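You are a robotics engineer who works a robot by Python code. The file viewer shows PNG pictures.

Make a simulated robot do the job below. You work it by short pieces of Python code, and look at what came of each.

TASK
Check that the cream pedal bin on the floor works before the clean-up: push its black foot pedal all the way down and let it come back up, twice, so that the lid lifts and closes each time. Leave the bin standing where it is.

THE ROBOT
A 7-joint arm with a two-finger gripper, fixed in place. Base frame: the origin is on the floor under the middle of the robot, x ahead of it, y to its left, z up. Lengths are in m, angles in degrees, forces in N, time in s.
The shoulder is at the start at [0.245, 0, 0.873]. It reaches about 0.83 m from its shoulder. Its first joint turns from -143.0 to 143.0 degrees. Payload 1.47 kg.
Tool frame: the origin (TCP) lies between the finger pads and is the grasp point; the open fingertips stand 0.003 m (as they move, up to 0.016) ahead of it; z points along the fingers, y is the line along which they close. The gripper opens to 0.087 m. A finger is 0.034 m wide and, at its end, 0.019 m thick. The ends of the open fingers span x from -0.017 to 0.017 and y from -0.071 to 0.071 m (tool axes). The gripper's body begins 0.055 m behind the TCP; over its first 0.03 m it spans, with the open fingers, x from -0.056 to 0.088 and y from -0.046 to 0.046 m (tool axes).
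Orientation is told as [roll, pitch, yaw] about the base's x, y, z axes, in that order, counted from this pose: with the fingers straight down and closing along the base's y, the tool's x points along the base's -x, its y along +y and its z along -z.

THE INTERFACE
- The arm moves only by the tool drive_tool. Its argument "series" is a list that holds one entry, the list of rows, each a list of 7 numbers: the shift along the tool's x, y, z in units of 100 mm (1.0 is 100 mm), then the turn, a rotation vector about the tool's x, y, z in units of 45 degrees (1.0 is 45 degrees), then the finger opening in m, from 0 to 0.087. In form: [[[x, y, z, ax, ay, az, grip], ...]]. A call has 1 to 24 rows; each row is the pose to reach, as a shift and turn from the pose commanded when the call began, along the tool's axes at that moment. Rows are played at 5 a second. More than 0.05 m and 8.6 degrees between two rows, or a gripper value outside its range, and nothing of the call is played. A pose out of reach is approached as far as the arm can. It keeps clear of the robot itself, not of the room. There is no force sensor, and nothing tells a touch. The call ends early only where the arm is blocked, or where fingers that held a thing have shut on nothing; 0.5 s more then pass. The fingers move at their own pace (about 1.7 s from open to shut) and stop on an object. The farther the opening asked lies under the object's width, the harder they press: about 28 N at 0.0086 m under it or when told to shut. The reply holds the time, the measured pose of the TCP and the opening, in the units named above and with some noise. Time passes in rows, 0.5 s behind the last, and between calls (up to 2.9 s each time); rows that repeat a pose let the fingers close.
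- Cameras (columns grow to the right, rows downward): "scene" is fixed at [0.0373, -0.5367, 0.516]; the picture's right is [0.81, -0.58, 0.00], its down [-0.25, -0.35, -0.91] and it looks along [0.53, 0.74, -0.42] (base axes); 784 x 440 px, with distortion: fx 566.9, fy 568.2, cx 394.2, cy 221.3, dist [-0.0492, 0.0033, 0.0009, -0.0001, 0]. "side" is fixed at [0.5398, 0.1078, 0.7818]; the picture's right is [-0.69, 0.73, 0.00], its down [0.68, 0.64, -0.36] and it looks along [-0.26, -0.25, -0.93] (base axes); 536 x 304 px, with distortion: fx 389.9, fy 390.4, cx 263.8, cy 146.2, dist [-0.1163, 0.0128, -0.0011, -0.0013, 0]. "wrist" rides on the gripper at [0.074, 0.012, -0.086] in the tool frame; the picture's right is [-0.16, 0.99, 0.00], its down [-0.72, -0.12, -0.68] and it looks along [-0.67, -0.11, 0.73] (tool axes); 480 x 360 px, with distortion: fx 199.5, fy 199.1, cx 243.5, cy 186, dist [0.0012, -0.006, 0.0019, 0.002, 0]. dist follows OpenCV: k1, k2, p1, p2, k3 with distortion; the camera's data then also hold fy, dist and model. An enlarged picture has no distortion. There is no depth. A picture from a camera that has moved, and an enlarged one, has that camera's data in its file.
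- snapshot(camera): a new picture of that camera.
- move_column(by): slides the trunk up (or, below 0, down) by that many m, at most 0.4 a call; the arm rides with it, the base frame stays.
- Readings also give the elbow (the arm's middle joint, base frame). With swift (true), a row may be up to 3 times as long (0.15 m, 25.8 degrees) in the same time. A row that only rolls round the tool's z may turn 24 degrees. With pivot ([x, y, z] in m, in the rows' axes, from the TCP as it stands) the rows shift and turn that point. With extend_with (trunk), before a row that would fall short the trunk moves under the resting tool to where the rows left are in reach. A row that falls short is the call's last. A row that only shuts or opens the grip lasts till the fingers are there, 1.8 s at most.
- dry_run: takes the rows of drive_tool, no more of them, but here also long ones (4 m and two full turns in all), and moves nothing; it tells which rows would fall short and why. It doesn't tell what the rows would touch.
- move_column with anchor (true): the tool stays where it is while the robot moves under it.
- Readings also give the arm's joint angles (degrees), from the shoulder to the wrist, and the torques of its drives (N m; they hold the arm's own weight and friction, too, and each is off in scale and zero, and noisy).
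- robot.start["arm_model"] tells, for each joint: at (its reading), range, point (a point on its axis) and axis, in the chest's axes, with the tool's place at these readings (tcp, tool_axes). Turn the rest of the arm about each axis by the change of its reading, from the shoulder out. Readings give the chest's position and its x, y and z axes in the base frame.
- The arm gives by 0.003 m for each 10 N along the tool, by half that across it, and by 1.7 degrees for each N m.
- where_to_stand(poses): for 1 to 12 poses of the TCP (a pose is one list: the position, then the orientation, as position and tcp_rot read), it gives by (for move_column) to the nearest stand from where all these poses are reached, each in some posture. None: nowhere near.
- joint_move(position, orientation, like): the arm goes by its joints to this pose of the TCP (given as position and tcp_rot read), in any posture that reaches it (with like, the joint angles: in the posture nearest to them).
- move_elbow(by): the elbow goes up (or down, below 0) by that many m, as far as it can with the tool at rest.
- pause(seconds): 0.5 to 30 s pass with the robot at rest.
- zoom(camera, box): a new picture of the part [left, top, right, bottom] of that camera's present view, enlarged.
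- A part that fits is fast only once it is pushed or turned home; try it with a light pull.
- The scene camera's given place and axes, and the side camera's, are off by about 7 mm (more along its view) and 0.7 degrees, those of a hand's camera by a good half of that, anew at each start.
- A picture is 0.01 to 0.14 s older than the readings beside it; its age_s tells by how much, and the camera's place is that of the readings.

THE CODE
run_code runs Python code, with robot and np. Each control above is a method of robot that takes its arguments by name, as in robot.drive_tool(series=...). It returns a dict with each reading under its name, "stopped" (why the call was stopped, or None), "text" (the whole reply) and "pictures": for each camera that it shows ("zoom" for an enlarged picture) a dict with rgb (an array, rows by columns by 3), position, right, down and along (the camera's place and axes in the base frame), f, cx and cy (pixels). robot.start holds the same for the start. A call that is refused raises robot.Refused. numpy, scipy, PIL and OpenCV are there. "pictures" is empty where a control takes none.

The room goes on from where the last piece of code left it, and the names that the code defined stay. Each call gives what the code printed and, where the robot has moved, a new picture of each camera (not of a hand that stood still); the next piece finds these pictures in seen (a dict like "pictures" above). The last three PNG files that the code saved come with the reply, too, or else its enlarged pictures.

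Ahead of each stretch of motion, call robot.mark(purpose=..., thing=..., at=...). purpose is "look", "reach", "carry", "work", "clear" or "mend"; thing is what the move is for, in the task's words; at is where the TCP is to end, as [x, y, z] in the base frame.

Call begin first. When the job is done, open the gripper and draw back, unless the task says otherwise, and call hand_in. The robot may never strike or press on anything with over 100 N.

Request:
begin()

```text
The code runs in /workdir/runs/start0.
time_s: 0.0
position: [0.4627, -0.1608, 0.2994]
tcp_rot: [-0.1, 0.0, 0.0]
grip_width: 0.0868
joint angles: [36.7, 0.0, -0.4, 29.1, -0.8, -38.8, -37.1]
joint torques: [0.12, 6.08, -0.62, 3.46, 0.06, -0.05, -0.02]
elbow: [0.3351, -0.0625, 0.4845]
trunk travel left (down, up): [-0.163, 1.077]
chest position: [-0.0003, 0.0004, 0.7873]
chest axes: [[1.0, 0.0, 0.0], [0.0, 1.0, 0.0], [0.0, 0.0, 1.0]]
at 0 s; pictures: scene, wrist, side
```

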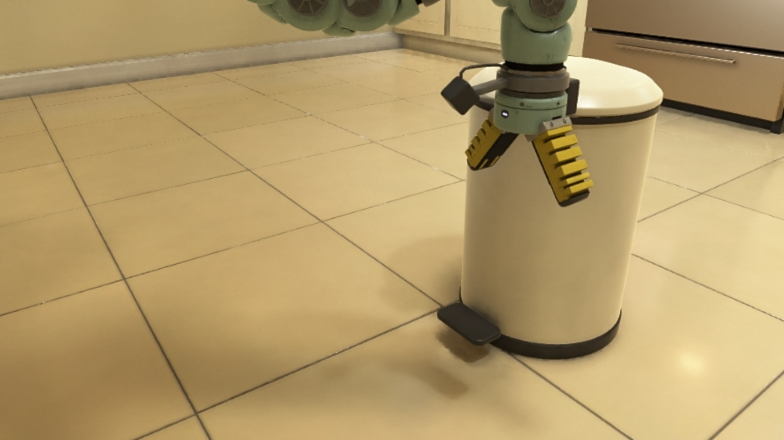

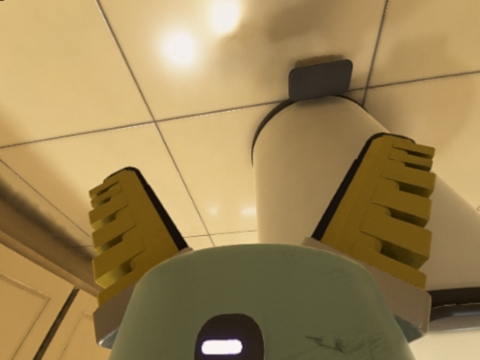

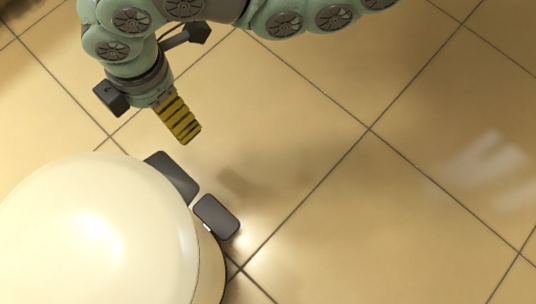

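```python
import json
from PIL import Image
print({k:v for k,v in robot.start.items() if k not in('pictures',)})
for k,p in robot.start['pictures'].items():
    print(k,{a:b for a,b in p.items() if a!='rgb'})
z1=robot.zoom(camera='scene',box=[410,270,550,380])
z2=robot.zoom(camera='side',box=[120,130,280,260])
z3=robot.zoom(camera='wrist',box=[260,30,390,130])
for i,z in enumerate((z1,z2,z3)):
    p=z['pictures']['zoom']; print({a:b for a,b in p.items() if a!='rgb'},p['rgb'].shape)
    Image.fromarray(p['rgb']).save(f'z{i}.png')
```

```text
{'stopped': None, 'text': 'time_s: 0.0\nposition: [0.4627, -0.1608, 0.2994]\ntcp_rot: [-0.1, 0.0, 0.0]\ngrip_width: 0.0868\njoint angles: [36.7, 0.0, -0.4, 29.1, -0.8, -38.8, -37.1]\njoint torques: [0.12, 6.08, -0.62, 3.46, 0.06, -0.05, -0.02]\nelbow: [0.3351, -0.0625, 0.4845]\ntrunk travel left (down, up): [-0.163, 1.077]\nchest position: [-0.0003, 0.0004, 0.7873]\nchest axes: [[1.0, 0.0, 0.0], [0.0, 1.0, 0.0], [0.0, 0.0, 1.0]]', 'time_s': 0.0, 'position': [0.4627, -0.1608, 0.2994], 'tcp_rot': [-0.1, 0.0, 0.0], 'grip_width': 0.0868, 'joint angles': [36.7, 0.0, -0.4, 29.1, -0.8, -38.8, -37.1], 'joint torques': [0.12, 6.08, -0.62, 3.46, 0.06, -0.05, -0.02], 'elbow': [0.3351, -0.0625, 0.4845], 'trunk travel left (down, up)': [-0.163, 1.077], 'chest position': [-0.0003, 0.0004, 0.7873], 'chest axes': [[1.0, 0.0, 0.0], [0.0, 1.0, 0.0], [0.0, 0.0, 1.0]], 'arm_model': {'at': [36.71, -0.03, -0.36, 29.13, -0.8, -38.8, -37.06], 'range': [[-141.0, 141.0], [-24.0, 37.0], [-36.0, 36.0], [-17.0, 37.0], [-164.0, 164.0], [-39.0, 39.0], [-172.0, 172.0]], 'point': [[0.245, 0.0, 0.085], [0.2449, 0.0, -0.0939], [0.245, 0.0004, -0.1879], [0.3337, -0.064, -0.3029], [0.3672, -0.0893, -0.282], [0.4618, -0.1607, -0.3073], [0.4618, -0.1607, -0.3673]], 'axis':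 [[0.0, 0.0, -1.0], [-1.7931, -2.4051, 0.0], [-1.6034, 1.1954, 0.0032], [-2.3907, -3.2065, -0.0498], [0.7147, -0.5398, 0.4447], [-1.8081, -2.3939, 0.0002], [-0.0001, 0.0, -1.0]], 'slides': [False, False, False, False, False, False, False], 'tcp': [0.4617, -0.1607, -0.4897], 'tool_axes': [[-1.0, 0.0, 0.0001], [0.0, 1.0, 0.0], [-0.0001, 0.0, -1.0]]}}
scene {'position': array([ 0.0373, -0.5367,  0.516 ]), 'right': array([ 0.8144, -0.5803,  0.    ]), 'down': array([-0.2463, -0.3457, -0.9055]), 'along': array([ 0.5254,  0.7374, -0.4244]), 'f': 566.9, 'cx': 394.2, 'cy': 221.3, 'fy': 568.2, 'dist': array([-0.0492,  0.0033,  0.0009, -0.0001,  0.    ]), 'model': 'radial', 'age_s': 0.043}
wrist {'position': array([ 0.388 , -0.1483,  0.3848]), 'right': array([1.576e-01, 9.875e-01, 8.000e-04]), 'down': array([ 0.7233, -0.116 ,  0.6807]), 'along': array([ 0.6723, -0.1067, -0.7325]), 'f': 199.5, 'cx': 243.5, 'cy': 186.0, 'fy': 199.1, 'dist': array([ 0.0012, -0.006 ,  0.0019,  0.002 ,  0.    ]), 'model': 'radial', 'age_s': 0.032}
side {'position': array([0.5398, 0.1078, 0.7818]), 'right': array([-0.6878,  0.7259,  0.    ]), 'down': array([ 0.6769,  0.6414, -0.361 ]), 'along': array([-0.2621, -0.2483, -0.9326]), 'f': 389.9, 'cx': 263.8, 'cy': 146.2, 'fy': 390.4, 'dist': array([-0.1163,  0.0128, -0.0011, -0.0013,  0.    ]), 'model': 'radial', 'age_s': 0.046}
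{'position': array([ 0.0373, -0.5367,  0.516 ]), 'right': array([ 0.8144, -0.5803,  0.    ]), 'down': array([-0.2463, -0.3457, -0.9055]), 'along': array([ 0.5254,  0.7374, -0.4244]), 'f': 2267.5, 'cx': 46.4, 'cy': -194.3, 'age_s': 0.043} (443, 784, 3)
{'position': array([0.5398, 0.1078, 0.7818]), 'right': array([-0.6878,  0.7259,  0.    ]), 'down': array([ 0.6769,  0.6414, -0.361 ]), 'along': array([-0.2621, -0.2483, -0.9326]), 'f': 896.6, 'cx': 418.6, 'cy': 37.5, 'age_s': 0.046} (306, 536, 3)
{'position': array([ 0.388 , -0.1483,  0.3848]), 'right': array([1.576e-01, 9.875e-01, 8.000e-04]), 'down': array([ 0.7233, -0.116 ,  0.6807]), 'along': array([ 0.6723, -0.1067, -0.7325]), 'f': 702.9, 'cx': -47.8, 'cy': 556.1, 'age_s': 0.032} (358, 480, 3)
at 0 s; pictures: z0.png, z1.png, z2.png
```

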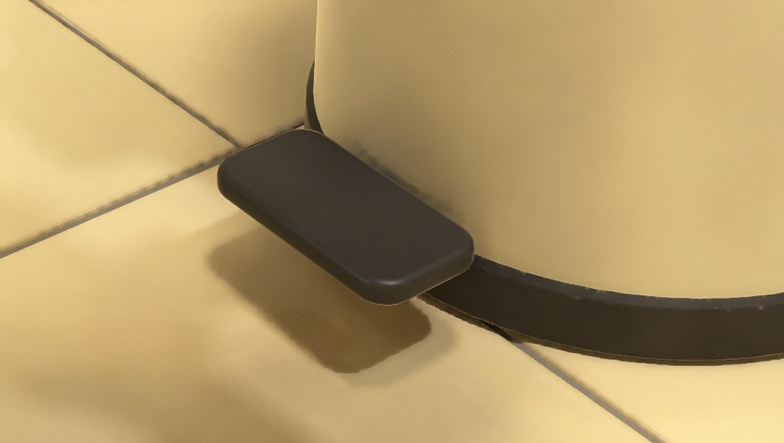

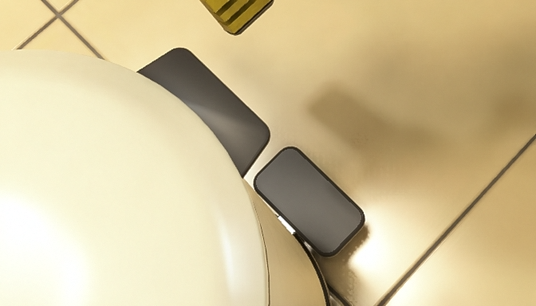

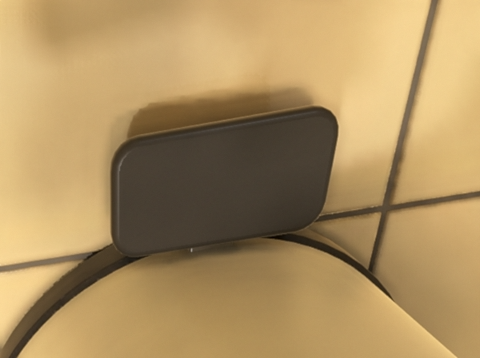

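```python
import cv2
def ray(p,u,v):
    fx=p['f']; fy=p.get('fy',fx)
    if 'dist' in p:
        K=np.array([[fx,0,p['cx']],[0,fy,p['cy']],[0,0,1]])
        x,y=cv2.undistortPoints(np.array([[[u,v]]],float),K,np.array(p['dist']))[0,0]
    else: x,y=(u-p['cx'])/fx,(v-p['cy'])/fy
    d=x*np.array(p['right'])+y*np.array(p['down'])+np.array(p['along'])
    return np.array(p['position']),d/np.linalg.norm(d)
def tri(rs):
    A=sum(np.eye(3)-np.outer(d,d) for o,d in rs); b=sum((np.eye(3)-np.outer(d,d))@o for o,d in rs)
    X=np.linalg.solve(A,b)
    return X,[round(float(np.linalg.norm(np.cross(X-o,d))),4) for o,d in rs]
def onz(r,z):
    o,d=r; return o+d*(z-o[2])/d[2]
def proj(p,X):
    X=np.atleast_2d(X)-np.array(p['position'])
    c=np.stack([X@np.array(p[k]) for k in('right','down','along')],1)
    fx=p['f']; fy=p.get('fy',fx)
    K=np.array([[fx,0,p['cx']],[0,fy,p['cy']],[0,0,1]])
    return cv2.projectPoints(c,np.zeros(3),np.zeros(3),K,np.array(p.get('dist',np.zeros(5))))[0][:,0]
np.set_printoptions(precision=4,suppress=True)
P0=robot.start['pictures']
Z=[z['pictures']['zoom'] for z in(z1,z2,z3)]
rs=[ray(Z[0],347,207),ray(Z[1],309,201),ray(Z[2],225,183)]
print(tri(rs)); print(tri(rs[:2]),tri(rs[1:]),tri([rs[0],rs[2]]))
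for z in(0.04,0.05):
  print(z)
  for uv in[(208,167),(305,121),(487,240),(385,295)]: print('sc',onz(ray(Z[0],*uv),z))
  for uv in[(290,141),(248,183),(328,262),(372,217)]: print('si',onz(ray(Z[1],*uv),z))
  for uv in[(112,142),(112,259),(319,228),(343,102)]: print('wr',onz(ray(Z[2],*uv),z))
a=robot.zoom(camera='scene',box=[430,30,690,180])
b=robot.zoom(camera='side',box=[0,120,300,304])
c=robot.zoom(camera='wrist',box=[330,220,480,360])
Y=[z['pictures']['zoom'] for z in(a,b,c)]
for i,p in enumerate(Y): Image.fromarray(p['rgb']).save(f'z{i}.png')
```

```text
(array([ 0.5004, -0.0527,  0.0511]), [0.0094, 0.0008, 0.0095])
(array([ 0.5033, -0.0566,  0.0501]), [0.0047, 0.0047]) (array([ 0.4966, -0.0493,  0.0569]), [0.0045, 0.0045]) (array([ 0.5025, -0.0506,  0.048 ]), [0.0094, 0.0094])
0.04
sc [ 0.4928 -0.0002  0.04  ]
sc [0.5425 0.0023 0.04  ]
sc [ 0.5441 -0.0921  0.04  ]
sc [ 0.4934 -0.0942  0.04  ]
si [ 0.4748 -0.1042  0.04  ]
si [ 0.5238 -0.1035  0.04  ]
si [ 0.523 -0.009  0.04 ]
si [ 0.4727 -0.0086  0.04  ]
wr [ 0.4738 -0.0917  0.04  ]
wr [ 0.524  -0.0919  0.04  ]
wr [0.5249 0.0037 0.04  ]
wr [0.4741 0.0039 0.04  ]
0.05
sc [ 0.4832 -0.0115  0.05  ]
sc [ 0.5319 -0.009   0.05  ]
sc [ 0.5334 -0.1014  0.05  ]
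sc [ 0.4838 -0.1035  0.05  ]
si [ 0.4757 -0.1013  0.05  ]
si [ 0.524  -0.1006  0.05  ]
si [ 0.5233 -0.0074  0.05  ]
si [ 0.4736 -0.007   0.05  ]
wr [ 0.4713 -0.0933  0.05  ]
wr [ 0.5201 -0.0935  0.05  ]
wr [ 0.521  -0.0007  0.05  ]
wr [ 0.4716 -0.0005  0.05  ]
at 0 s; pictures: z0.png, z1.png, z2.png
```

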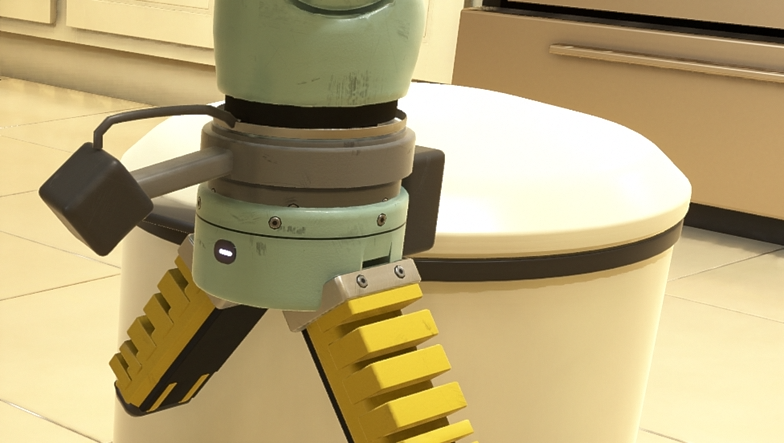

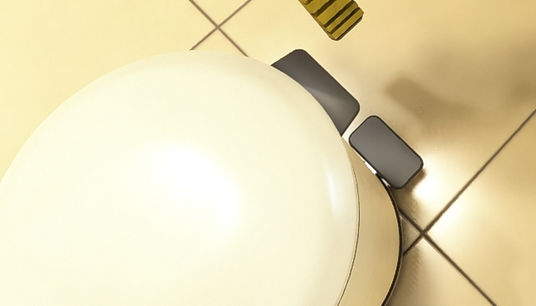

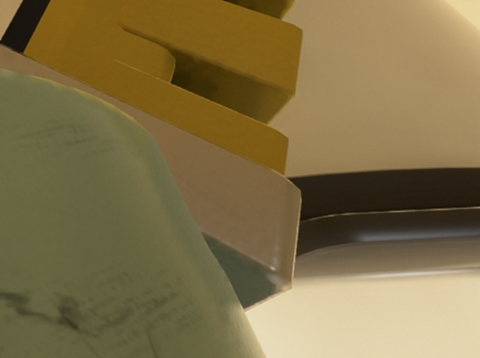

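```python
for uv in[(123,279),(197,412),(322,221),(250,171),(445,307),(701,194)]: print('sc',uv,onz(ray(P0['scene'],*uv),0))
for uv in[(368,128),(241,268),(109,135),(462,23),(519,253),(237,27)]: print('si',uv,onz(ray(P0['side'],*uv),0))
for uv in[(155,121),(366,88),(210,235)]: print('wr',uv,onz(ray(P0['wrist'],*uv),0))
for k in P0:
    im=Image.fromarray(P0[k]['rgb']); s=2 if k=='scene' else 3
    im.resize((im.width*s,im.height*s),Image.LANCZOS).save(f'big_{k}.png')
for t in(-15,-20,-25):
    print(t,robot.where_to_stand(poses=[[0.495,-0.05,0.10,0,t,0],[0.495,-0.05,0.025,0,t,0]])['text'])
```

```text
sc (123, 279) [0.1431 0.4438 0.    ]
sc (197, 412) [0.147  0.0448 0.    ]
sc (322, 221) [0.5507 0.4512 0.    ]
sc (250, 171) [0.5465 0.8382 0.    ]
sc (445, 307) [0.5535 0.0455 0.    ]
sc (701, 194) [1.3747 0.0548 0.    ]
si (368, 128) [ 0.1304  0.0373 -0.    ]
si (241, 268) [0.5342 0.0417 0.    ]
si (109, 135) [ 0.5365 -0.3671  0.    ]
si (462, 23) [-0.2785  0.0374  0.    ]
si (519, 253) [0.129  0.4457 0.    ]
si (237, 27) [ 0.1369 -0.3649  0.    ]
wr (155, 121) [ 0.5348 -0.353   0.    ]
wr (366, 88) [0.5363 0.0521 0.    ]
wr (210, 235) [ 0.9487 -0.3533  0.    ]
-15 by: -0.1
-20 by: -0.1
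-25 by: -0.1
at 0 s; pictures: scene, wrist, side, big_scene.png, big_wrist.png, big_side.png
```

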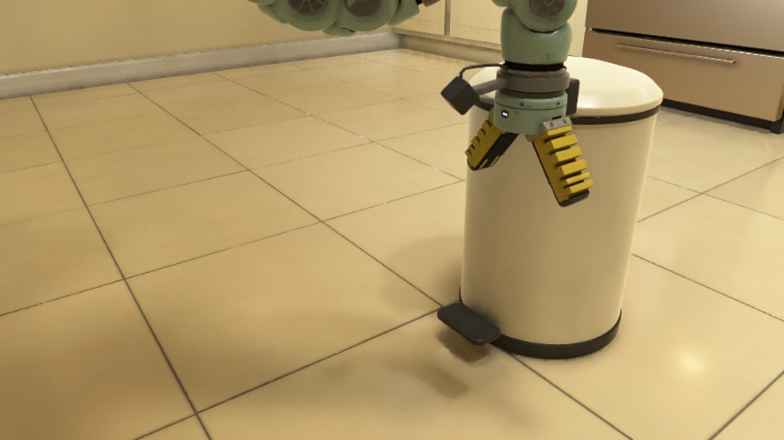

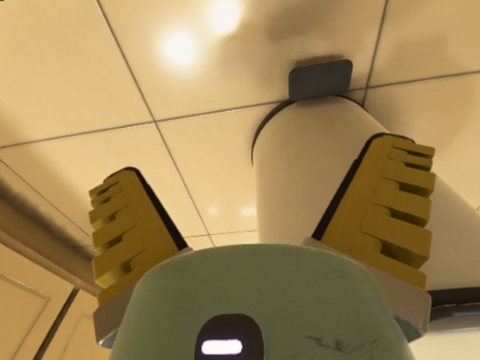

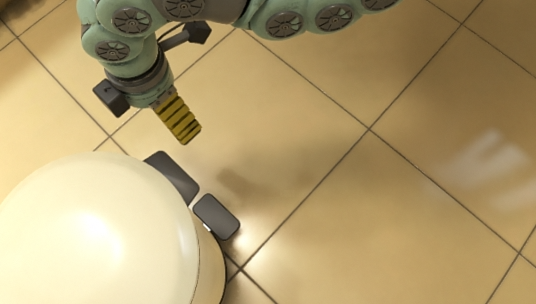

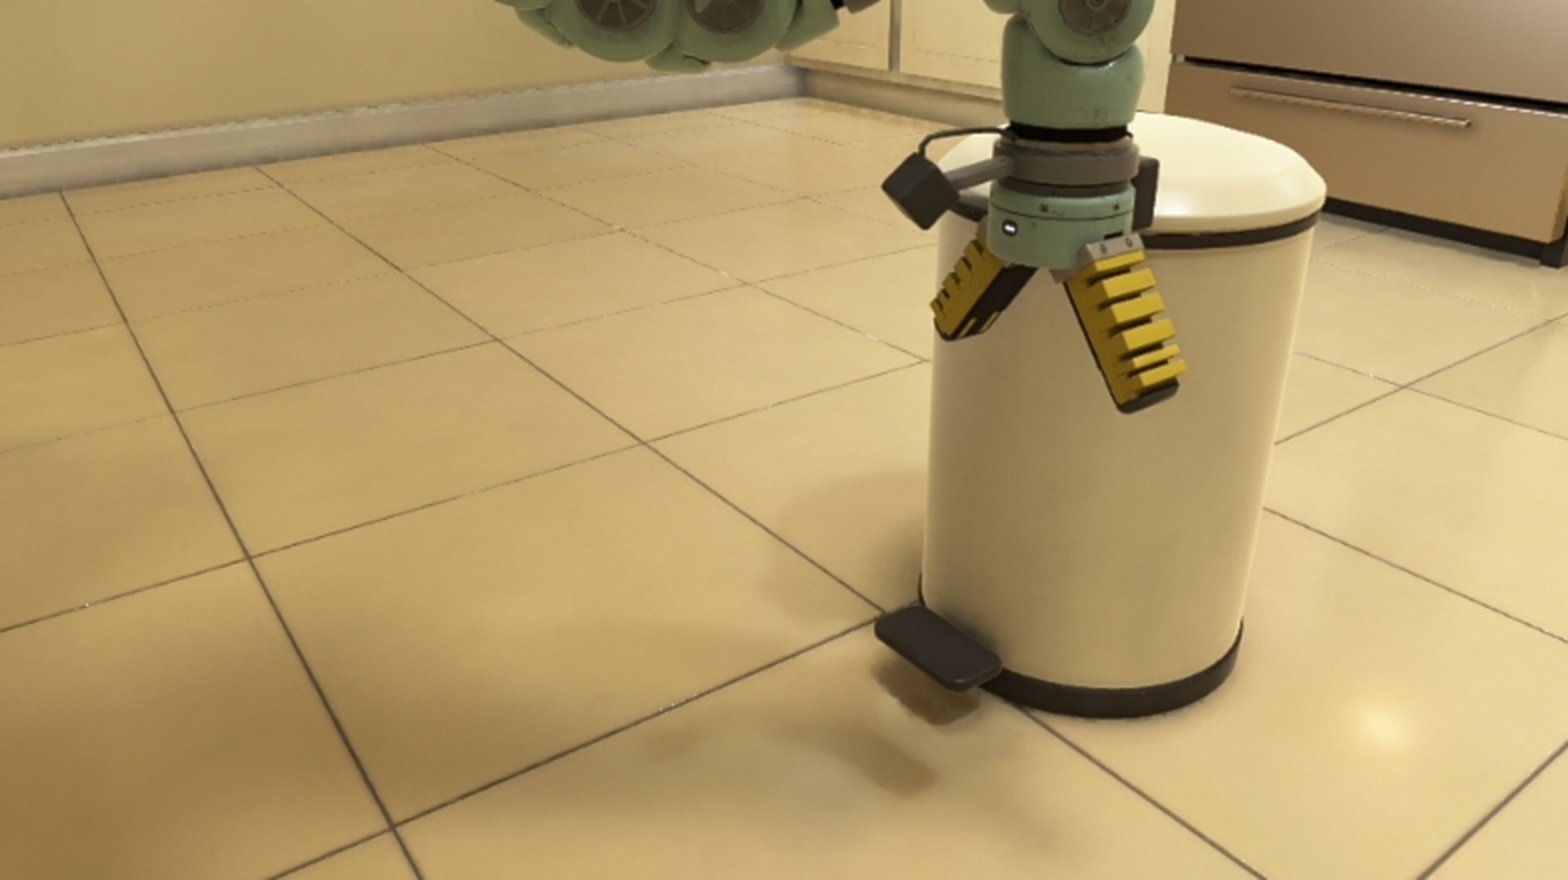

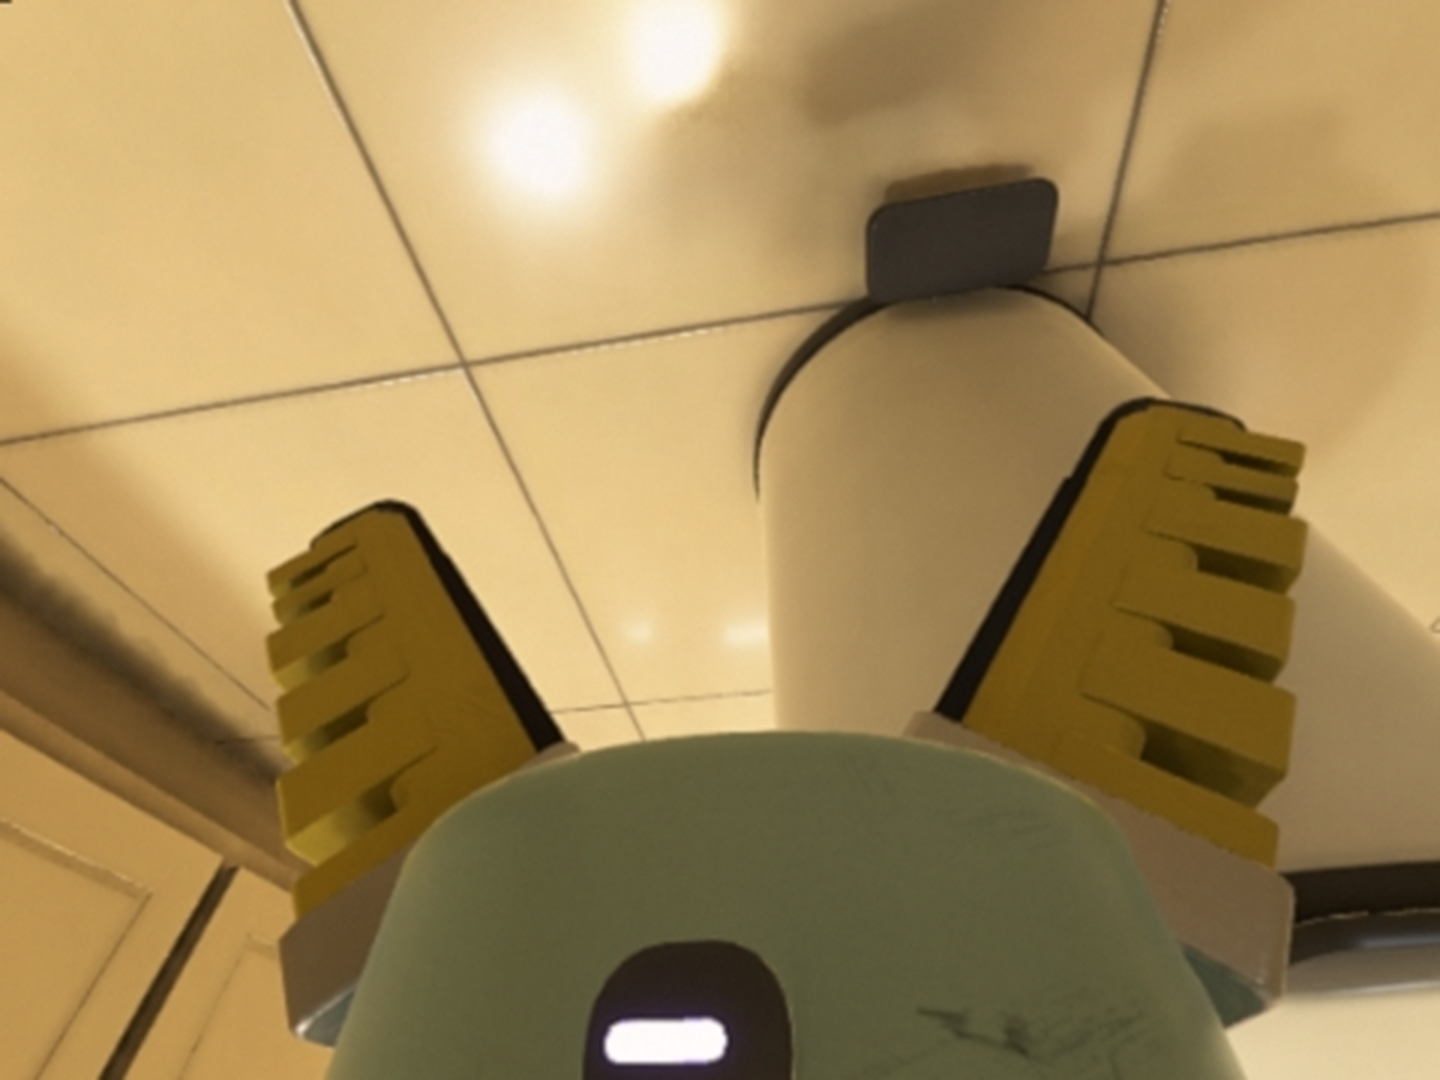

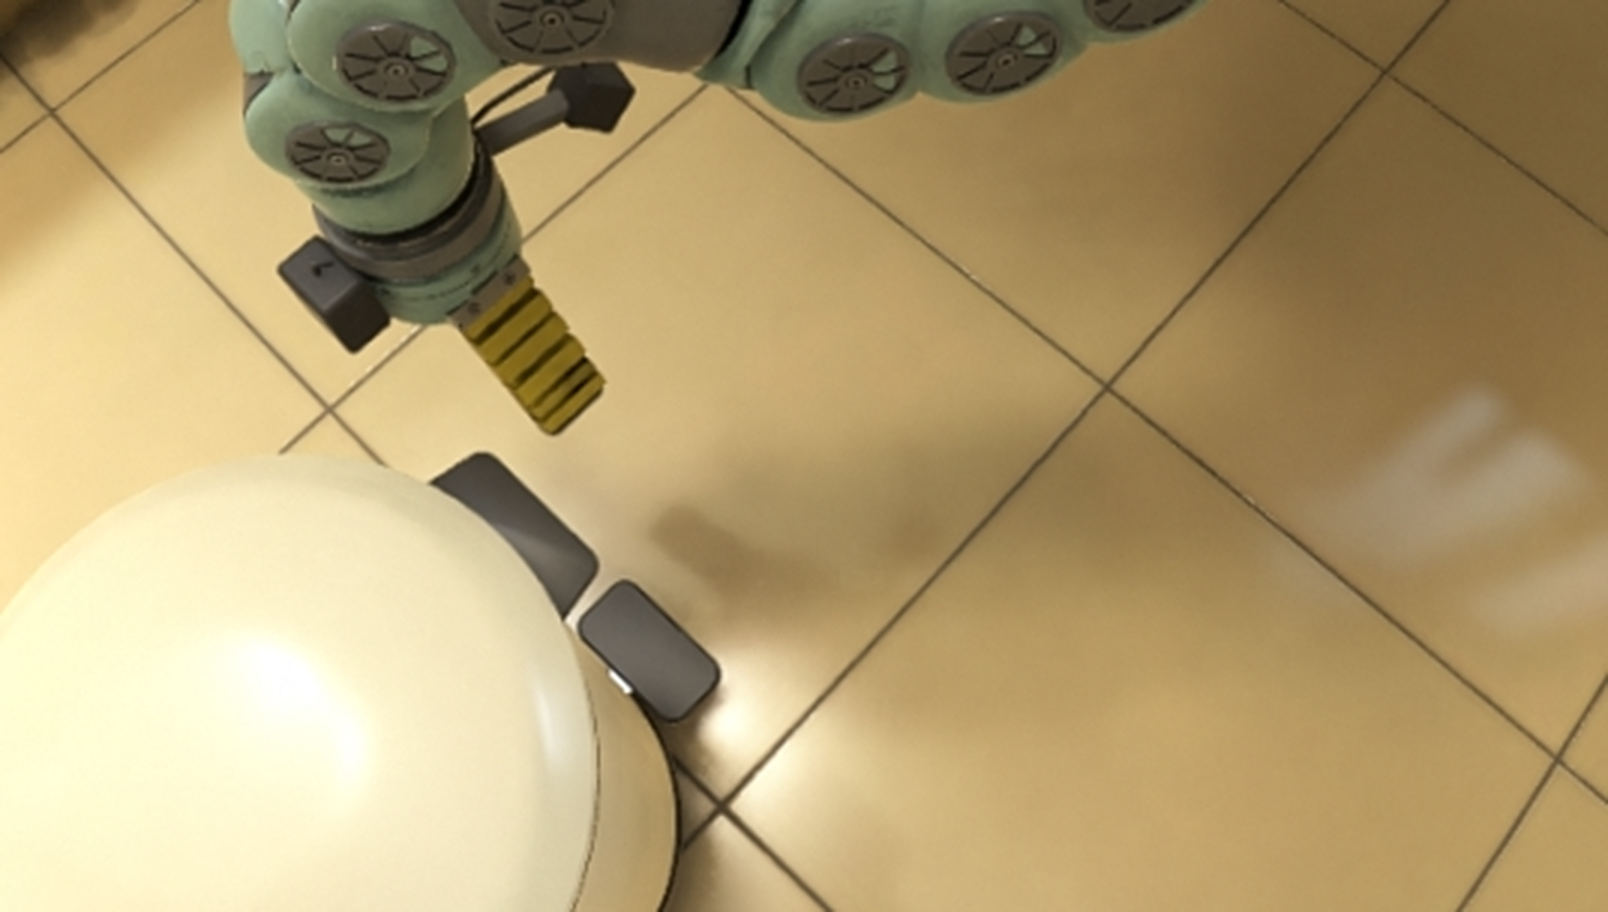

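```python
from scipy.optimize import least_squares
from scipy.spatial.transform import Rotation as R
def corr(p,c):
    # c: shift (cam axes) + rotvec (cam axes)
    M=np.stack([p['right'],p['down'],p['along']],1)
    q=dict(p); q['position']=np.array(p['position'])+M@c[:3]
    M2=M@R.from_rotvec(c[3:]).as_matrix()
    q['right'],q['down'],q['along']=M2.T
    return q
def b2(u,v,s): return ((u+.5)/s-.5,(v+.5)/s-.5)
G={'scene':[((-1,1),b2(248,558,2)),((-1,0),b2(393,826,2)),((0,1),b2(644,442,2)),((0,2),b2(495,340,2)),((0,0),b2(888,615,2)),((2,0),b2(1404,387,2)),((-1,2),b2(173,412,2))],
'side':[((-1,0),b2(1108,387,3)),((0,0),b2(723,807,3)),((0,-1),b2(330,408,3)),((-2,0),b2(1385,72,3)),((-1,1),b2(1558,761,3)),((1,-2),b2(50,112,3))][:5],
'wrist':[((0,-1),b2(465,365,3)),((0,0),b2(1100,264,3)),((1,-1),b2(628,705,3))]}
ped={'scene':(Z[0],[((-1,1),(208,167)),((1,1),(305,121)),((1,-1),(487,240)),((-1,-1),(385,295))]),
'side':(Z[1],[((-1,-1),(290,141)),((1,-1),(248,183)),((1,1),(328,262)),((-1,1),(372,217))]),
'wrist':(Z[2],[((-1,-1),(112,142)),((1,-1),(112,259)),((1,1),(319,228)),((-1,1),(343,102))])}
cams=['scene','side','wrist']
def res(x):
    r=[]
    x0,y0,s,a=x[18:22]; px,py,pz,hx,hy,pa=x[22:28]
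    for i,k in enumerate(cams):
        c=x[6*i:6*i+6]; f=0.55 if k=='wrist' else 1
        r+=list(c[:3]/(np.array([.004,.004,.006])*f))+list(c[3:]/(np.radians(.45)*f))
        q=corr(P0[k],c)
        for (m,n),uv in G[k]:
            X=np.array([x0,y0,0])+R.from_euler('z',a).apply([m*s,n*s,0])
            r+=list((proj(q,X)[0]-uv)/0.6)
        q=corr(ped[k][0],c)
        for (m,n),uv in ped[k][1]:
            X=np.array([px,py,pz])+R.from_euler('z',pa).apply([m*hx,n*hy,0])
            r+=list((proj(q,X)[0]-uv)/3)
    return np.array(r)
s=least_squares(res,np.r_[np.zeros(18),.54,.045,.4,0,.5,-.05,.05,.025,.047,0])
print(s.x[:18].reshape(3,6),s.x[18:22],s.x[22:],s.cost)
print(np.sqrt(np.diag(np.linalg.inv(s.jac.T@s.jac)))[18:])
C={k:s.x[6*i:6*i+6] for i,k in enumerate(cams)}
Q={k:corr(P0[k],C[k]) for k in cams}
# base ring on floor
pts=np.array([onz(ray(Q['scene'],*b2(u,v,2)),0) for u,v in[(1000,697),(1050,712),(1110,718),(1170,711),(1215,688),(1238,655)]])
f=least_squares(lambda c:np.hypot(pts[:,0]-c[0],pts[:,1]-c[1])-c[2],[.65,-.05,.12]);print('base',f.x)
for z in(.36,.38,.40):
    print(z,[onz(ray(Q['side'],*b2(u,v,3)),z) for u,v in[(486,447),(603,568),(530,555)]])
print('rim',[ (z,proj(Q['scene'],[f.x[0]-.125*.75,f.x[1]-.125*.66,z])[0]*2) for z in(.34,.36,.38,.4)])
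```

```text
[[-0.0066  0.0016 -0.0037 -0.0018 -0.0058  0.0065]
 [ 0.0016  0.003   0.0008 -0.0039  0.003  -0.0009]
 [-0.0012  0.0009  0.0043  0.0008  0.0005 -0.0034]] [0.5369 0.049  0.4044 0.0041] [ 0.5    -0.0482  0.0435  0.0246  0.0468  0.0069] 11.649955637095562
[0.0025 0.0026 0.0019 0.0034 0.0024 0.0024 0.0012 0.0004 0.0005 0.009 ]
base [ 0.6551 -0.0419  0.1275]
0.36 [array([ 0.5066, -0.0825,  0.36  ]), array([ 0.5081, -0.0147,  0.36  ]), array([ 0.5236, -0.0381,  0.36  ])]
0.38 [array([ 0.5082, -0.0733,  0.38  ]), array([ 0.5096, -0.0087,  0.38  ]), array([ 0.5244, -0.031 ,  0.38  ])]
0.4 [array([ 0.5098, -0.0641,  0.4   ]), array([ 0.5112, -0.0028,  0.4   ]), array([ 0.5252, -0.0239,  0.4   ])]
rim [(0.34, array([1126.8984,  242.6737])), (0.36, array([1130.8087,  208.6897])), (0.38, array([1134.7847,  173.8788])), (0.4, array([1138.8263,  138.2207]))]
at 0 s; pictures: none, as the robot has not moved
```

```python
R0=np.diag([-1.,1,-1])
def Rm(rpy): return R.from_euler('xyz',rpy,degrees=True).as_matrix()@R0
def rows(p0,r0,poses):
    M=Rm(r0); out=[]
    for p,r,g in poses:
        out.append([*map(float,M.T@(np.array(p)-p0)/0.1),*map(float,R.from_matrix(M.T@Rm(r)).as_rotvec(degrees=True)/45),float(g)])
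    return [out]
q=corr(Y[0],C['scene'])
for uv in[(434,249),(444,152)]:
    o,d=ray(q,*uv); print('box',o+d*(0.4627+0.056-o[0])/d[0])
print(robot.where_to_stand(poses=[[0.493,-0.048,0.10,0,-30,0],[0.493,-0.048,0.02,0,-30,0]])['text'])
p0=np.array(robot.start['position'])
for dz in(0.10,0.12):
    d=robot.dry_run(series=rows(p0,[0,0,0],[([0.493,-0.048,0.09+dz],[0,-30,0],0),([0.493,-0.048,0.015+dz],[0,-30,0],0)]))
    print(dz,d['text'])
```

```text
box [ 0.5187 -0.1726  0.3661]
box [ 0.5187 -0.1714  0.4004]
by: None
0.1 every row is in reach
0.12 every row is in reach
at 0 s; pictures: scene, wrist, side
```

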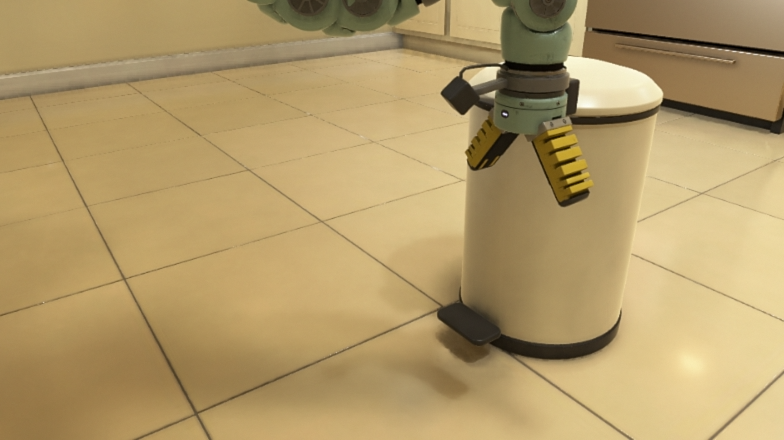

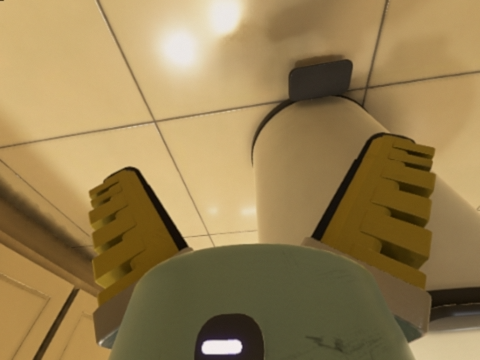

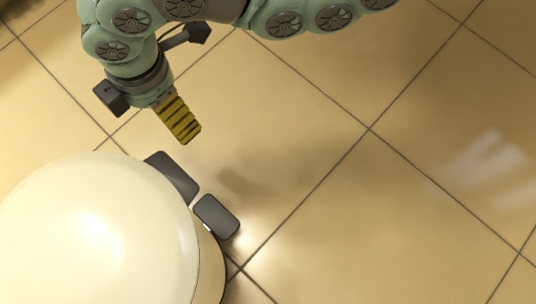

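```python
PIT=-25
hov=np.array([0.493,-0.048,0.088])
d=robot.dry_run(series=rows(p0,[0,0,0],[(hov+[0,0,.11],[0,PIT,0],0),([0.493,-0.048,0.02+.11],[0,PIT,0],0)]));print(d['text'])
assert 'every row' in d['text']
robot.mark(purpose='reach',thing='black foot pedal',at=hov.tolist())
r=robot.move_column(by=-0.11);print(r['text'])
p1=np.array(r['position']); r1=r['tcp_rot']
assert r['stopped'] is None and abs(p1[2]-0.189)<0.01
N=10; ps=[]
for i in range(1,N+1):
    t=i/N; e=t*t*(3-2*t); tl=min(1,t*1.2); el=tl*tl*(3-2*tl)
    p=p1+(hov-p1)*np.array([e**2,e,e])
    ps.append((p,[0,PIT*el,0],0.0))
r=robot.drive_tool(series=rows(p1,r1,ps));print(r['text'])
a=robot.zoom(camera='scene',box=[380,240,560,380])
Image.fromarray(a['pictures']['zoom']['rgb']).save('z0.png')
```

```text
every row is in reach
time_s: 2.5
position: [0.4622, -0.1608, 0.1891]
tcp_rot: [-0.1, 0.0, 0.0]
grip_width: 0.0868
joint angles: [36.7, 0.0, -0.3, 29.2, -0.7, -38.9, -37.0]
joint torques: [0.09, 6.29, -0.74, 3.56, 0.05, -0.02, -0.02]
elbow: [0.3343, -0.0643, 0.3758]
trunk travel left (down, up): [-0.053, 1.187]
chest position: [0.0003, 0.0003, 0.6772]
chest axes: [[1.0, 0.0, 0.0], [0.0, 1.0, 0.0], [0.0, 0.0, 1.0]]
time_s: 4.9
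position: [0.4917, -0.0487, 0.088]
tcp_rot: [0.0, -25.0, -0.1]
grip_width: 0.0
joint angles: [32.3, -5.9, -7.1, 23.2, 2.4, -18.4, -40.1]
joint torques: [0.0, 3.57, -2.31, 3.56, 0.47, 0.36, -0.03]
elbow: [0.2731, 0.0286, 0.3374]
joints allow a turn about the tool's z of: [320.0, -330.0]
trunk travel left (down, up): [-0.053, 1.187]
chest position: [0.0003, 0.0003, 0.6772]
chest axes: [[1.0, 0.0, 0.0], [0.0, 1.0, 0.0], [0.0, 0.0, 1.0]]
at 5 s; pictures: scene, wrist, side, z0.png
```

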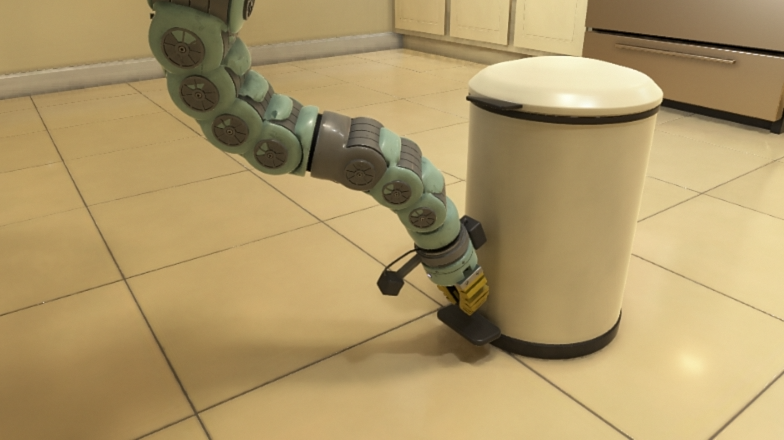

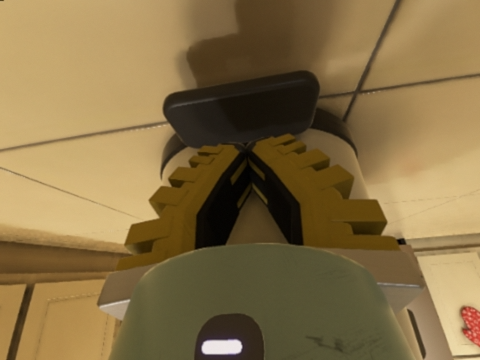

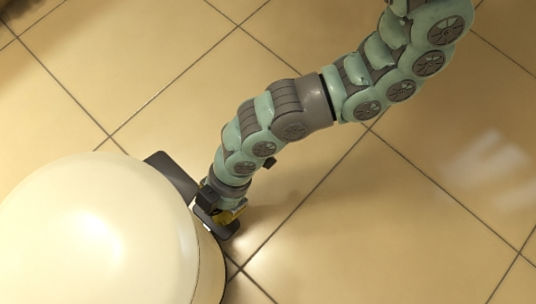

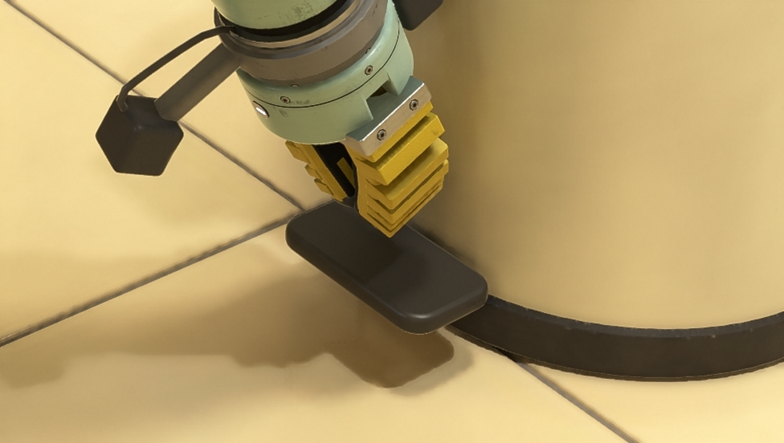

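```python
from PIL import ImageDraw
def draw(p,k,name,cur,rot):
    q=corr(p,C[k]); im=Image.fromarray(p['rgb']); D=ImageDraw.Draw(im)
    for z,col in((0.049,'red'),(0.038,'blue')):
        c=np.array([[.5+m*.0246,-.0482+n*.0468,z] for m,n in[(-1,-1),(1,-1),(1,1),(-1,1),(-1,-1)]])
        D.line([tuple(v) for v in proj(q,c)],fill=col)
    M=Rm(rot)
    c=np.array([cur+M@[m*.017,n*.019,0.008] for m,n in[(-1,-1),(1,-1),(1,1),(-1,1),(-1,-1)]])
    D.line([tuple(v) for v in proj(q,c)],fill='lime')
    im.resize((im.width*2,im.height*2),Image.LANCZOS).save(name)
cur=np.array(r['position']);rot=r['tcp_rot']; rh=r
draw(a['pictures']['zoom'],'scene','z0.png',cur,rot)
w=robot.zoom(camera='wrist',box=[140,40,350,200])['pictures']['zoom'];draw(w,'wrist','z1.png',cur,rot)
w=robot.zoom(camera='side',box=[160,170,280,255])['pictures']['zoom'];draw(w,'side','z2.png',cur,rot)
```

```text
at 5 s; pictures: z0.png, z1.png, z2.png
```

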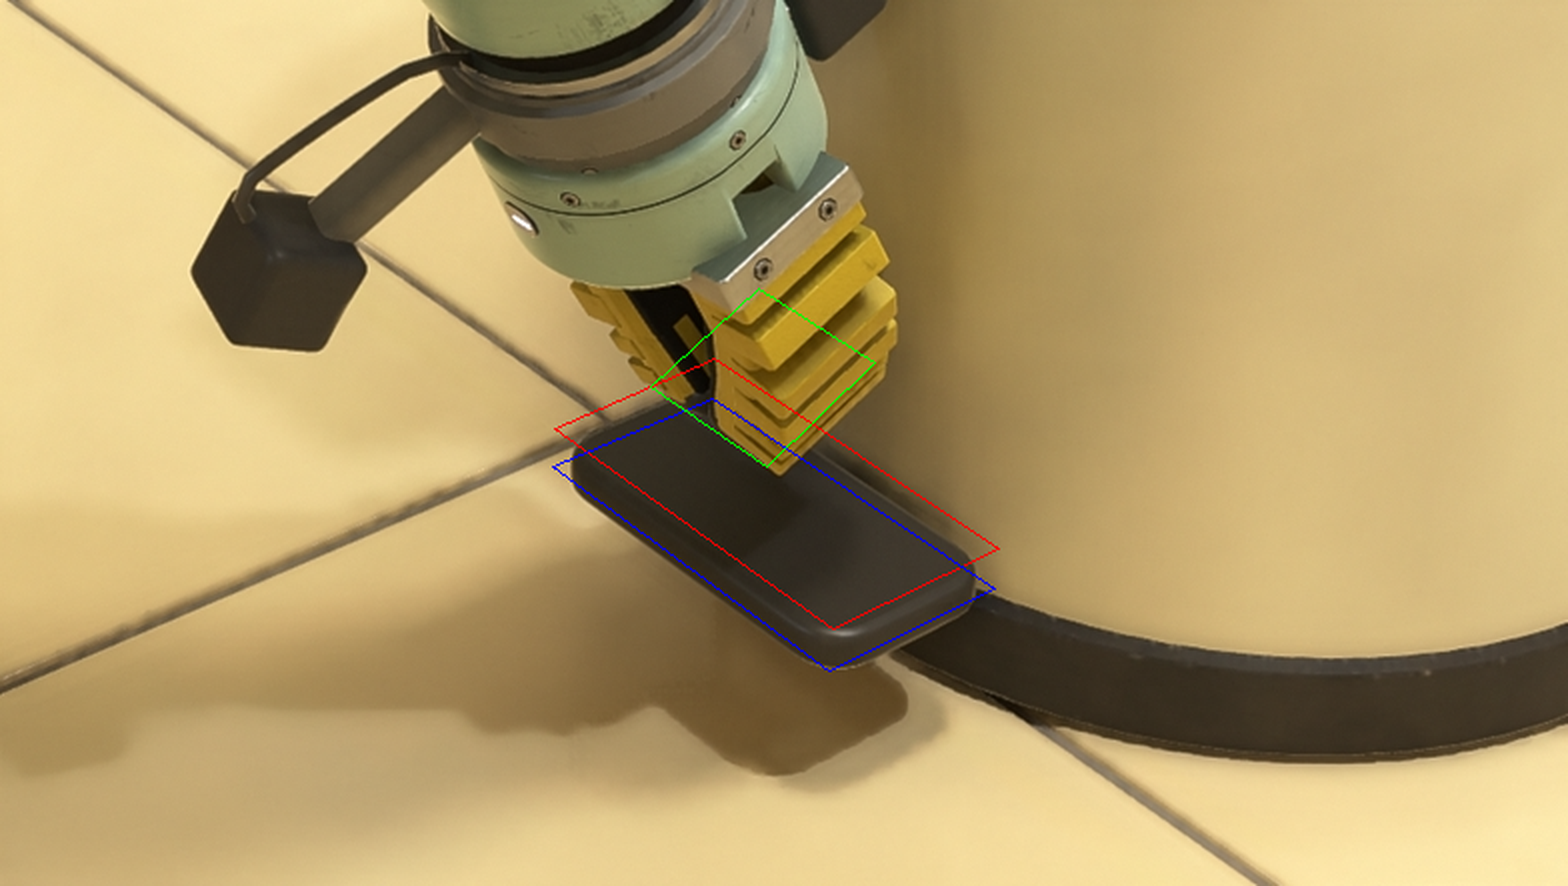

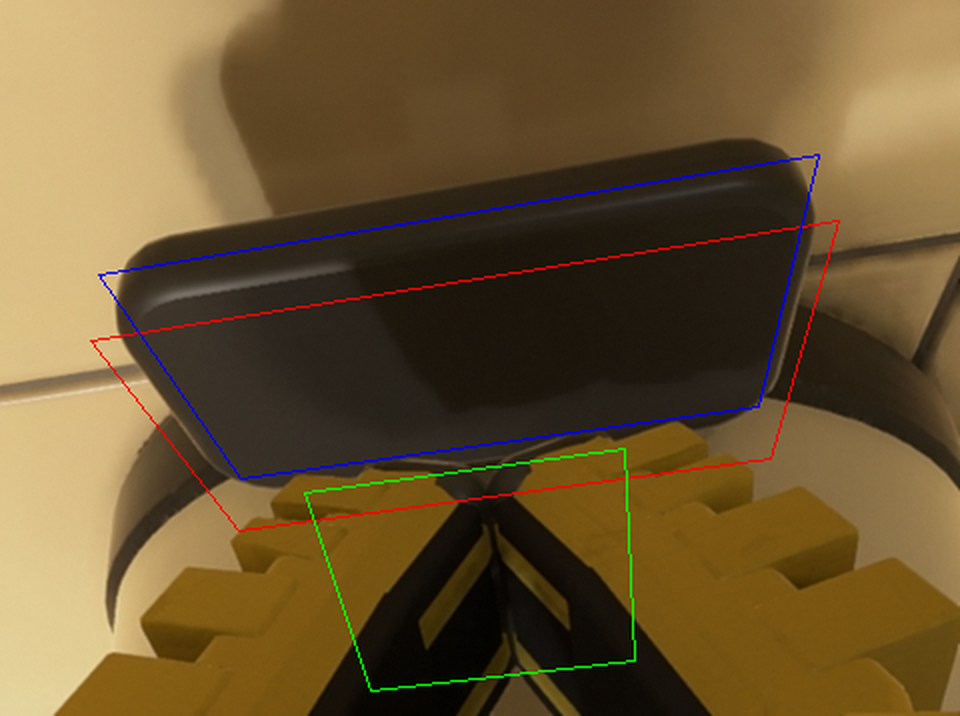

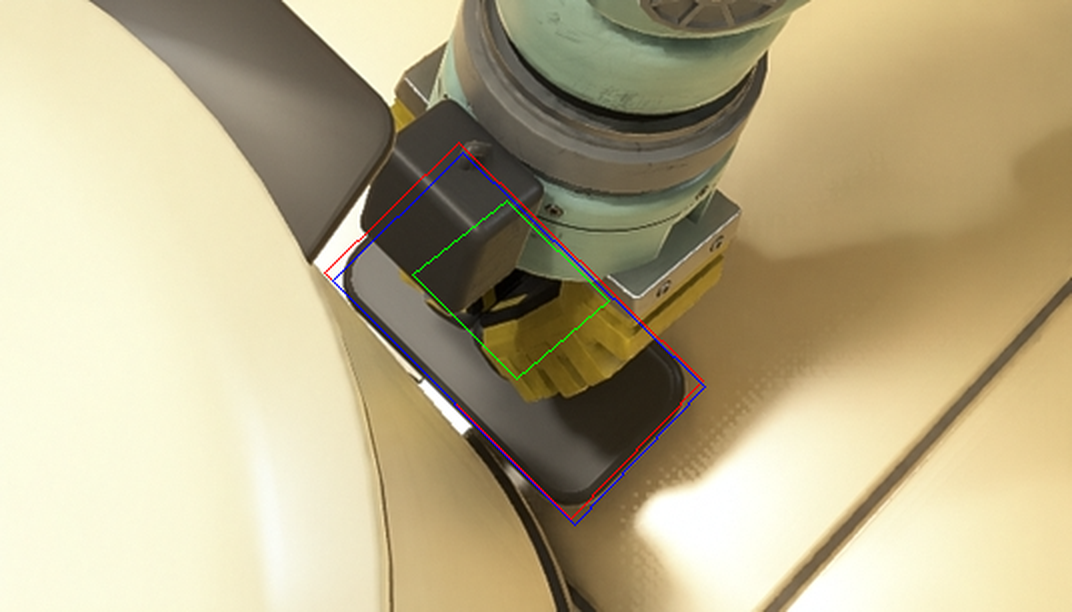

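```python
AM=robot.start['arm_model']
def jac(q):
    T=np.eye(4); ax=[];pt=[]
    for i in range(7):
        a_=np.array(AM['axis'][i]); p=np.array(AM['point'][i])
        ax.append(T[:3,:3]@a_/np.linalg.norm(a_)); pt.append(T[:3,:3]@p+T[:3,3])
        Ri=R.from_rotvec(a_*np.radians(q[i]-AM['at'][i])).as_matrix()
        Ti=np.eye(4);Ti[:3,:3]=Ri;Ti[:3,3]=p-Ri@p;T=T@Ti
    tcp=T[:3,:3]@np.array(AM['tcp'])+T[:3,3]
    return np.array([np.cross(a_,tcp-p) for a_,p in zip(ax,pt)])
def force(r):
    return np.linalg.lstsq(jac(r['joint angles']),np.array(r['joint torques'])-rh['joint torques'],rcond=None)[0]
cmd=cur.copy(); ORI=[0,PIT,0]
def go(tgt,N,g=0.0):
    global cmd
    tgt=np.array(tgt,float); ps=[]
    for i in range(1,N+1):
        t=i/N; ps.append((cmd+(tgt-cmd)*np.sin(t*np.pi/2),ORI,g))
    r=robot.drive_tool(series=rows(cmd,ORI,ps)); cmd=tgt
    print(r['text'],'\nstopped',r['stopped'],'lag',np.array(r['position'])-cmd,'force',force(r)); return r
def look():
    for i,(k,b) in enumerate((('scene',[400,280,540,380]),('wrist',[140,40,350,200]))):
        Image.fromarray(robot.zoom(camera=k,box=b)['pictures']['zoom']['rgb']).save(f'z{i}.png')
robot.mark(purpose='work',thing='black foot pedal',at=[0.495,-0.048,0.038])
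r=go([0.495,-0.048,0.038],10); look()
```

```text
time_s: 7.1
position: [0.4948, -0.0477, 0.0384]
tcp_rot: [0.2, -24.9, -0.1]
grip_width: 0.0
joint angles: [33.0, -3.0, -5.3, 17.0, 6.7, -13.0, -40.9]
joint torques: [0.23, 2.23, -1.89, -1.04, 0.23, -0.19, 0.0]
elbow: [0.2886, 0.0126, 0.3209]
joints allow a turn about the tool's z of: [310.0, -320.0]
trunk travel left (down, up): [-0.053, 1.187]
chest position: [0.0001, 0.0004, 0.6771]
chest axes: [[1.0, 0.0, -0.0002], [0.0, 1.0, 0.0001], [0.0002, -0.0001, 1.0]] 
stopped None lag [-0.0002  0.0003  0.0004] force [  50.4908   -4.1425 -113.626 ]
at 7 s; pictures: scene, wrist, side, z0.png, z1.png
```

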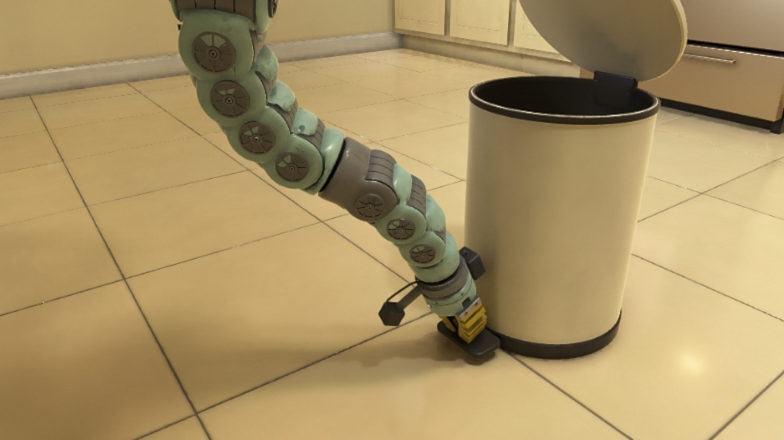

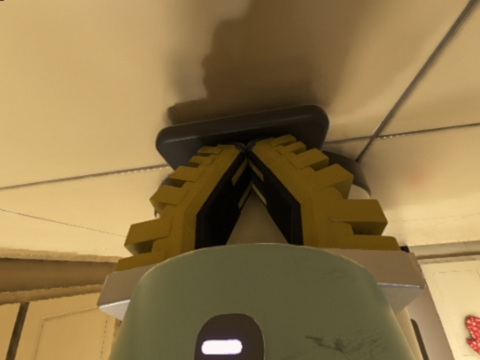

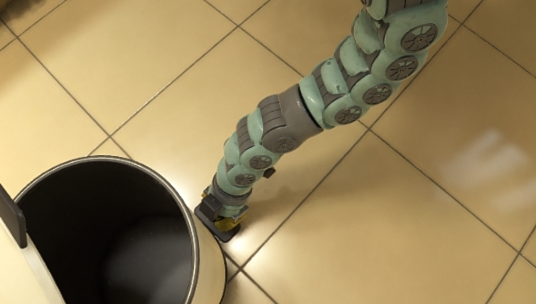

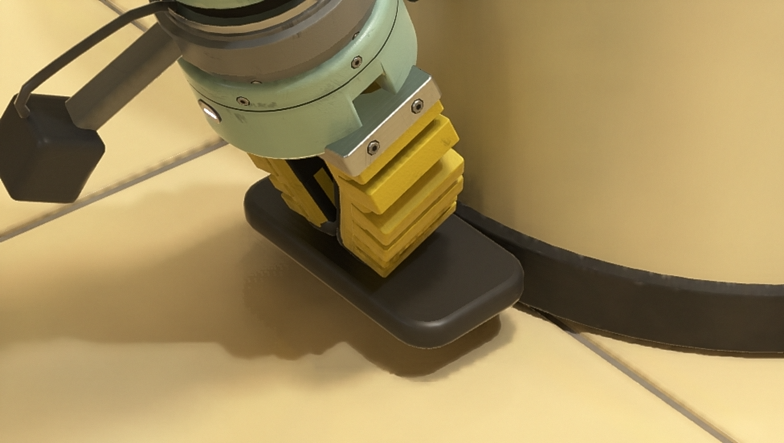

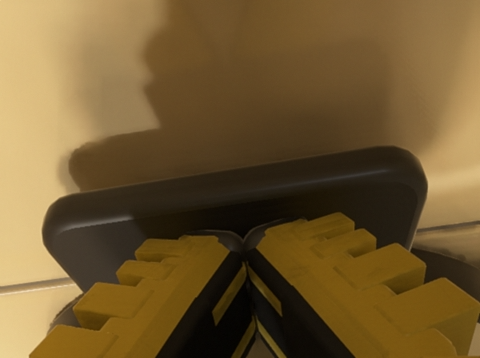

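```python
rA=r; SA=seen
print(jac(r['joint angles']), np.array(r['joint torques'])-rh['joint torques'])
zs=robot.zoom(camera='scene',box=[400,280,540,380])['pictures']['zoom']; zA=zs
def ony(p,k,uv,y):
    o,d=ray(corr(p,C[k]),*uv); return o+d*(y-o[1])/d[1]
print('corner up',ony(Z[0],'scene',(392,279),-0.091),'now',ony(zs,'scene',(430,323),-0.091))
sc=robot.snapshot(camera='scene')['pictures']['scene']; si=robot.snapshot(camera='side')['pictures']['side']
print('hinge',ony(sc,'scene',(617,78),-0.045))
print('tab shut',ony(P0['side'],'side',(199,189),-0.013),'tab now',ony(si,'side',(21,247),-0.013))
Image.fromarray(sc['rgb']).save('z0.png');Image.fromarray(si['rgb']).save('z1.png')
lA=robot.zoom(camera='scene',box=[490,0,730,135])['pictures']['zoom'];Image.fromarray(lA['rgb']).save('z2.png')
```

```text
[[-0.0418 -0.2387 -0.    ]
 [ 0.4367 -0.2836  0.2231]
 [-0.2223 -0.3152 -0.0934]
 [ 0.2386 -0.197   0.1424]
 [ 0.1132  0.1434  0.053 ]
 [ 0.1252 -0.1198  0.0569]
 [ 0.      0.0001  0.    ]] [ 0.23 -1.34  0.42 -4.6  -0.24 -0.55  0.03]
corner up [ 0.4835 -0.091   0.0435] now [ 0.4825 -0.091   0.021 ]
hinge [ 0.7763 -0.045   0.3532]
tab shut [ 0.5101 -0.013   0.3701] tab now [ 0.6259 -0.013   0.5454]
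at 7 s; pictures: z0.png, z1.png, z2.png
```

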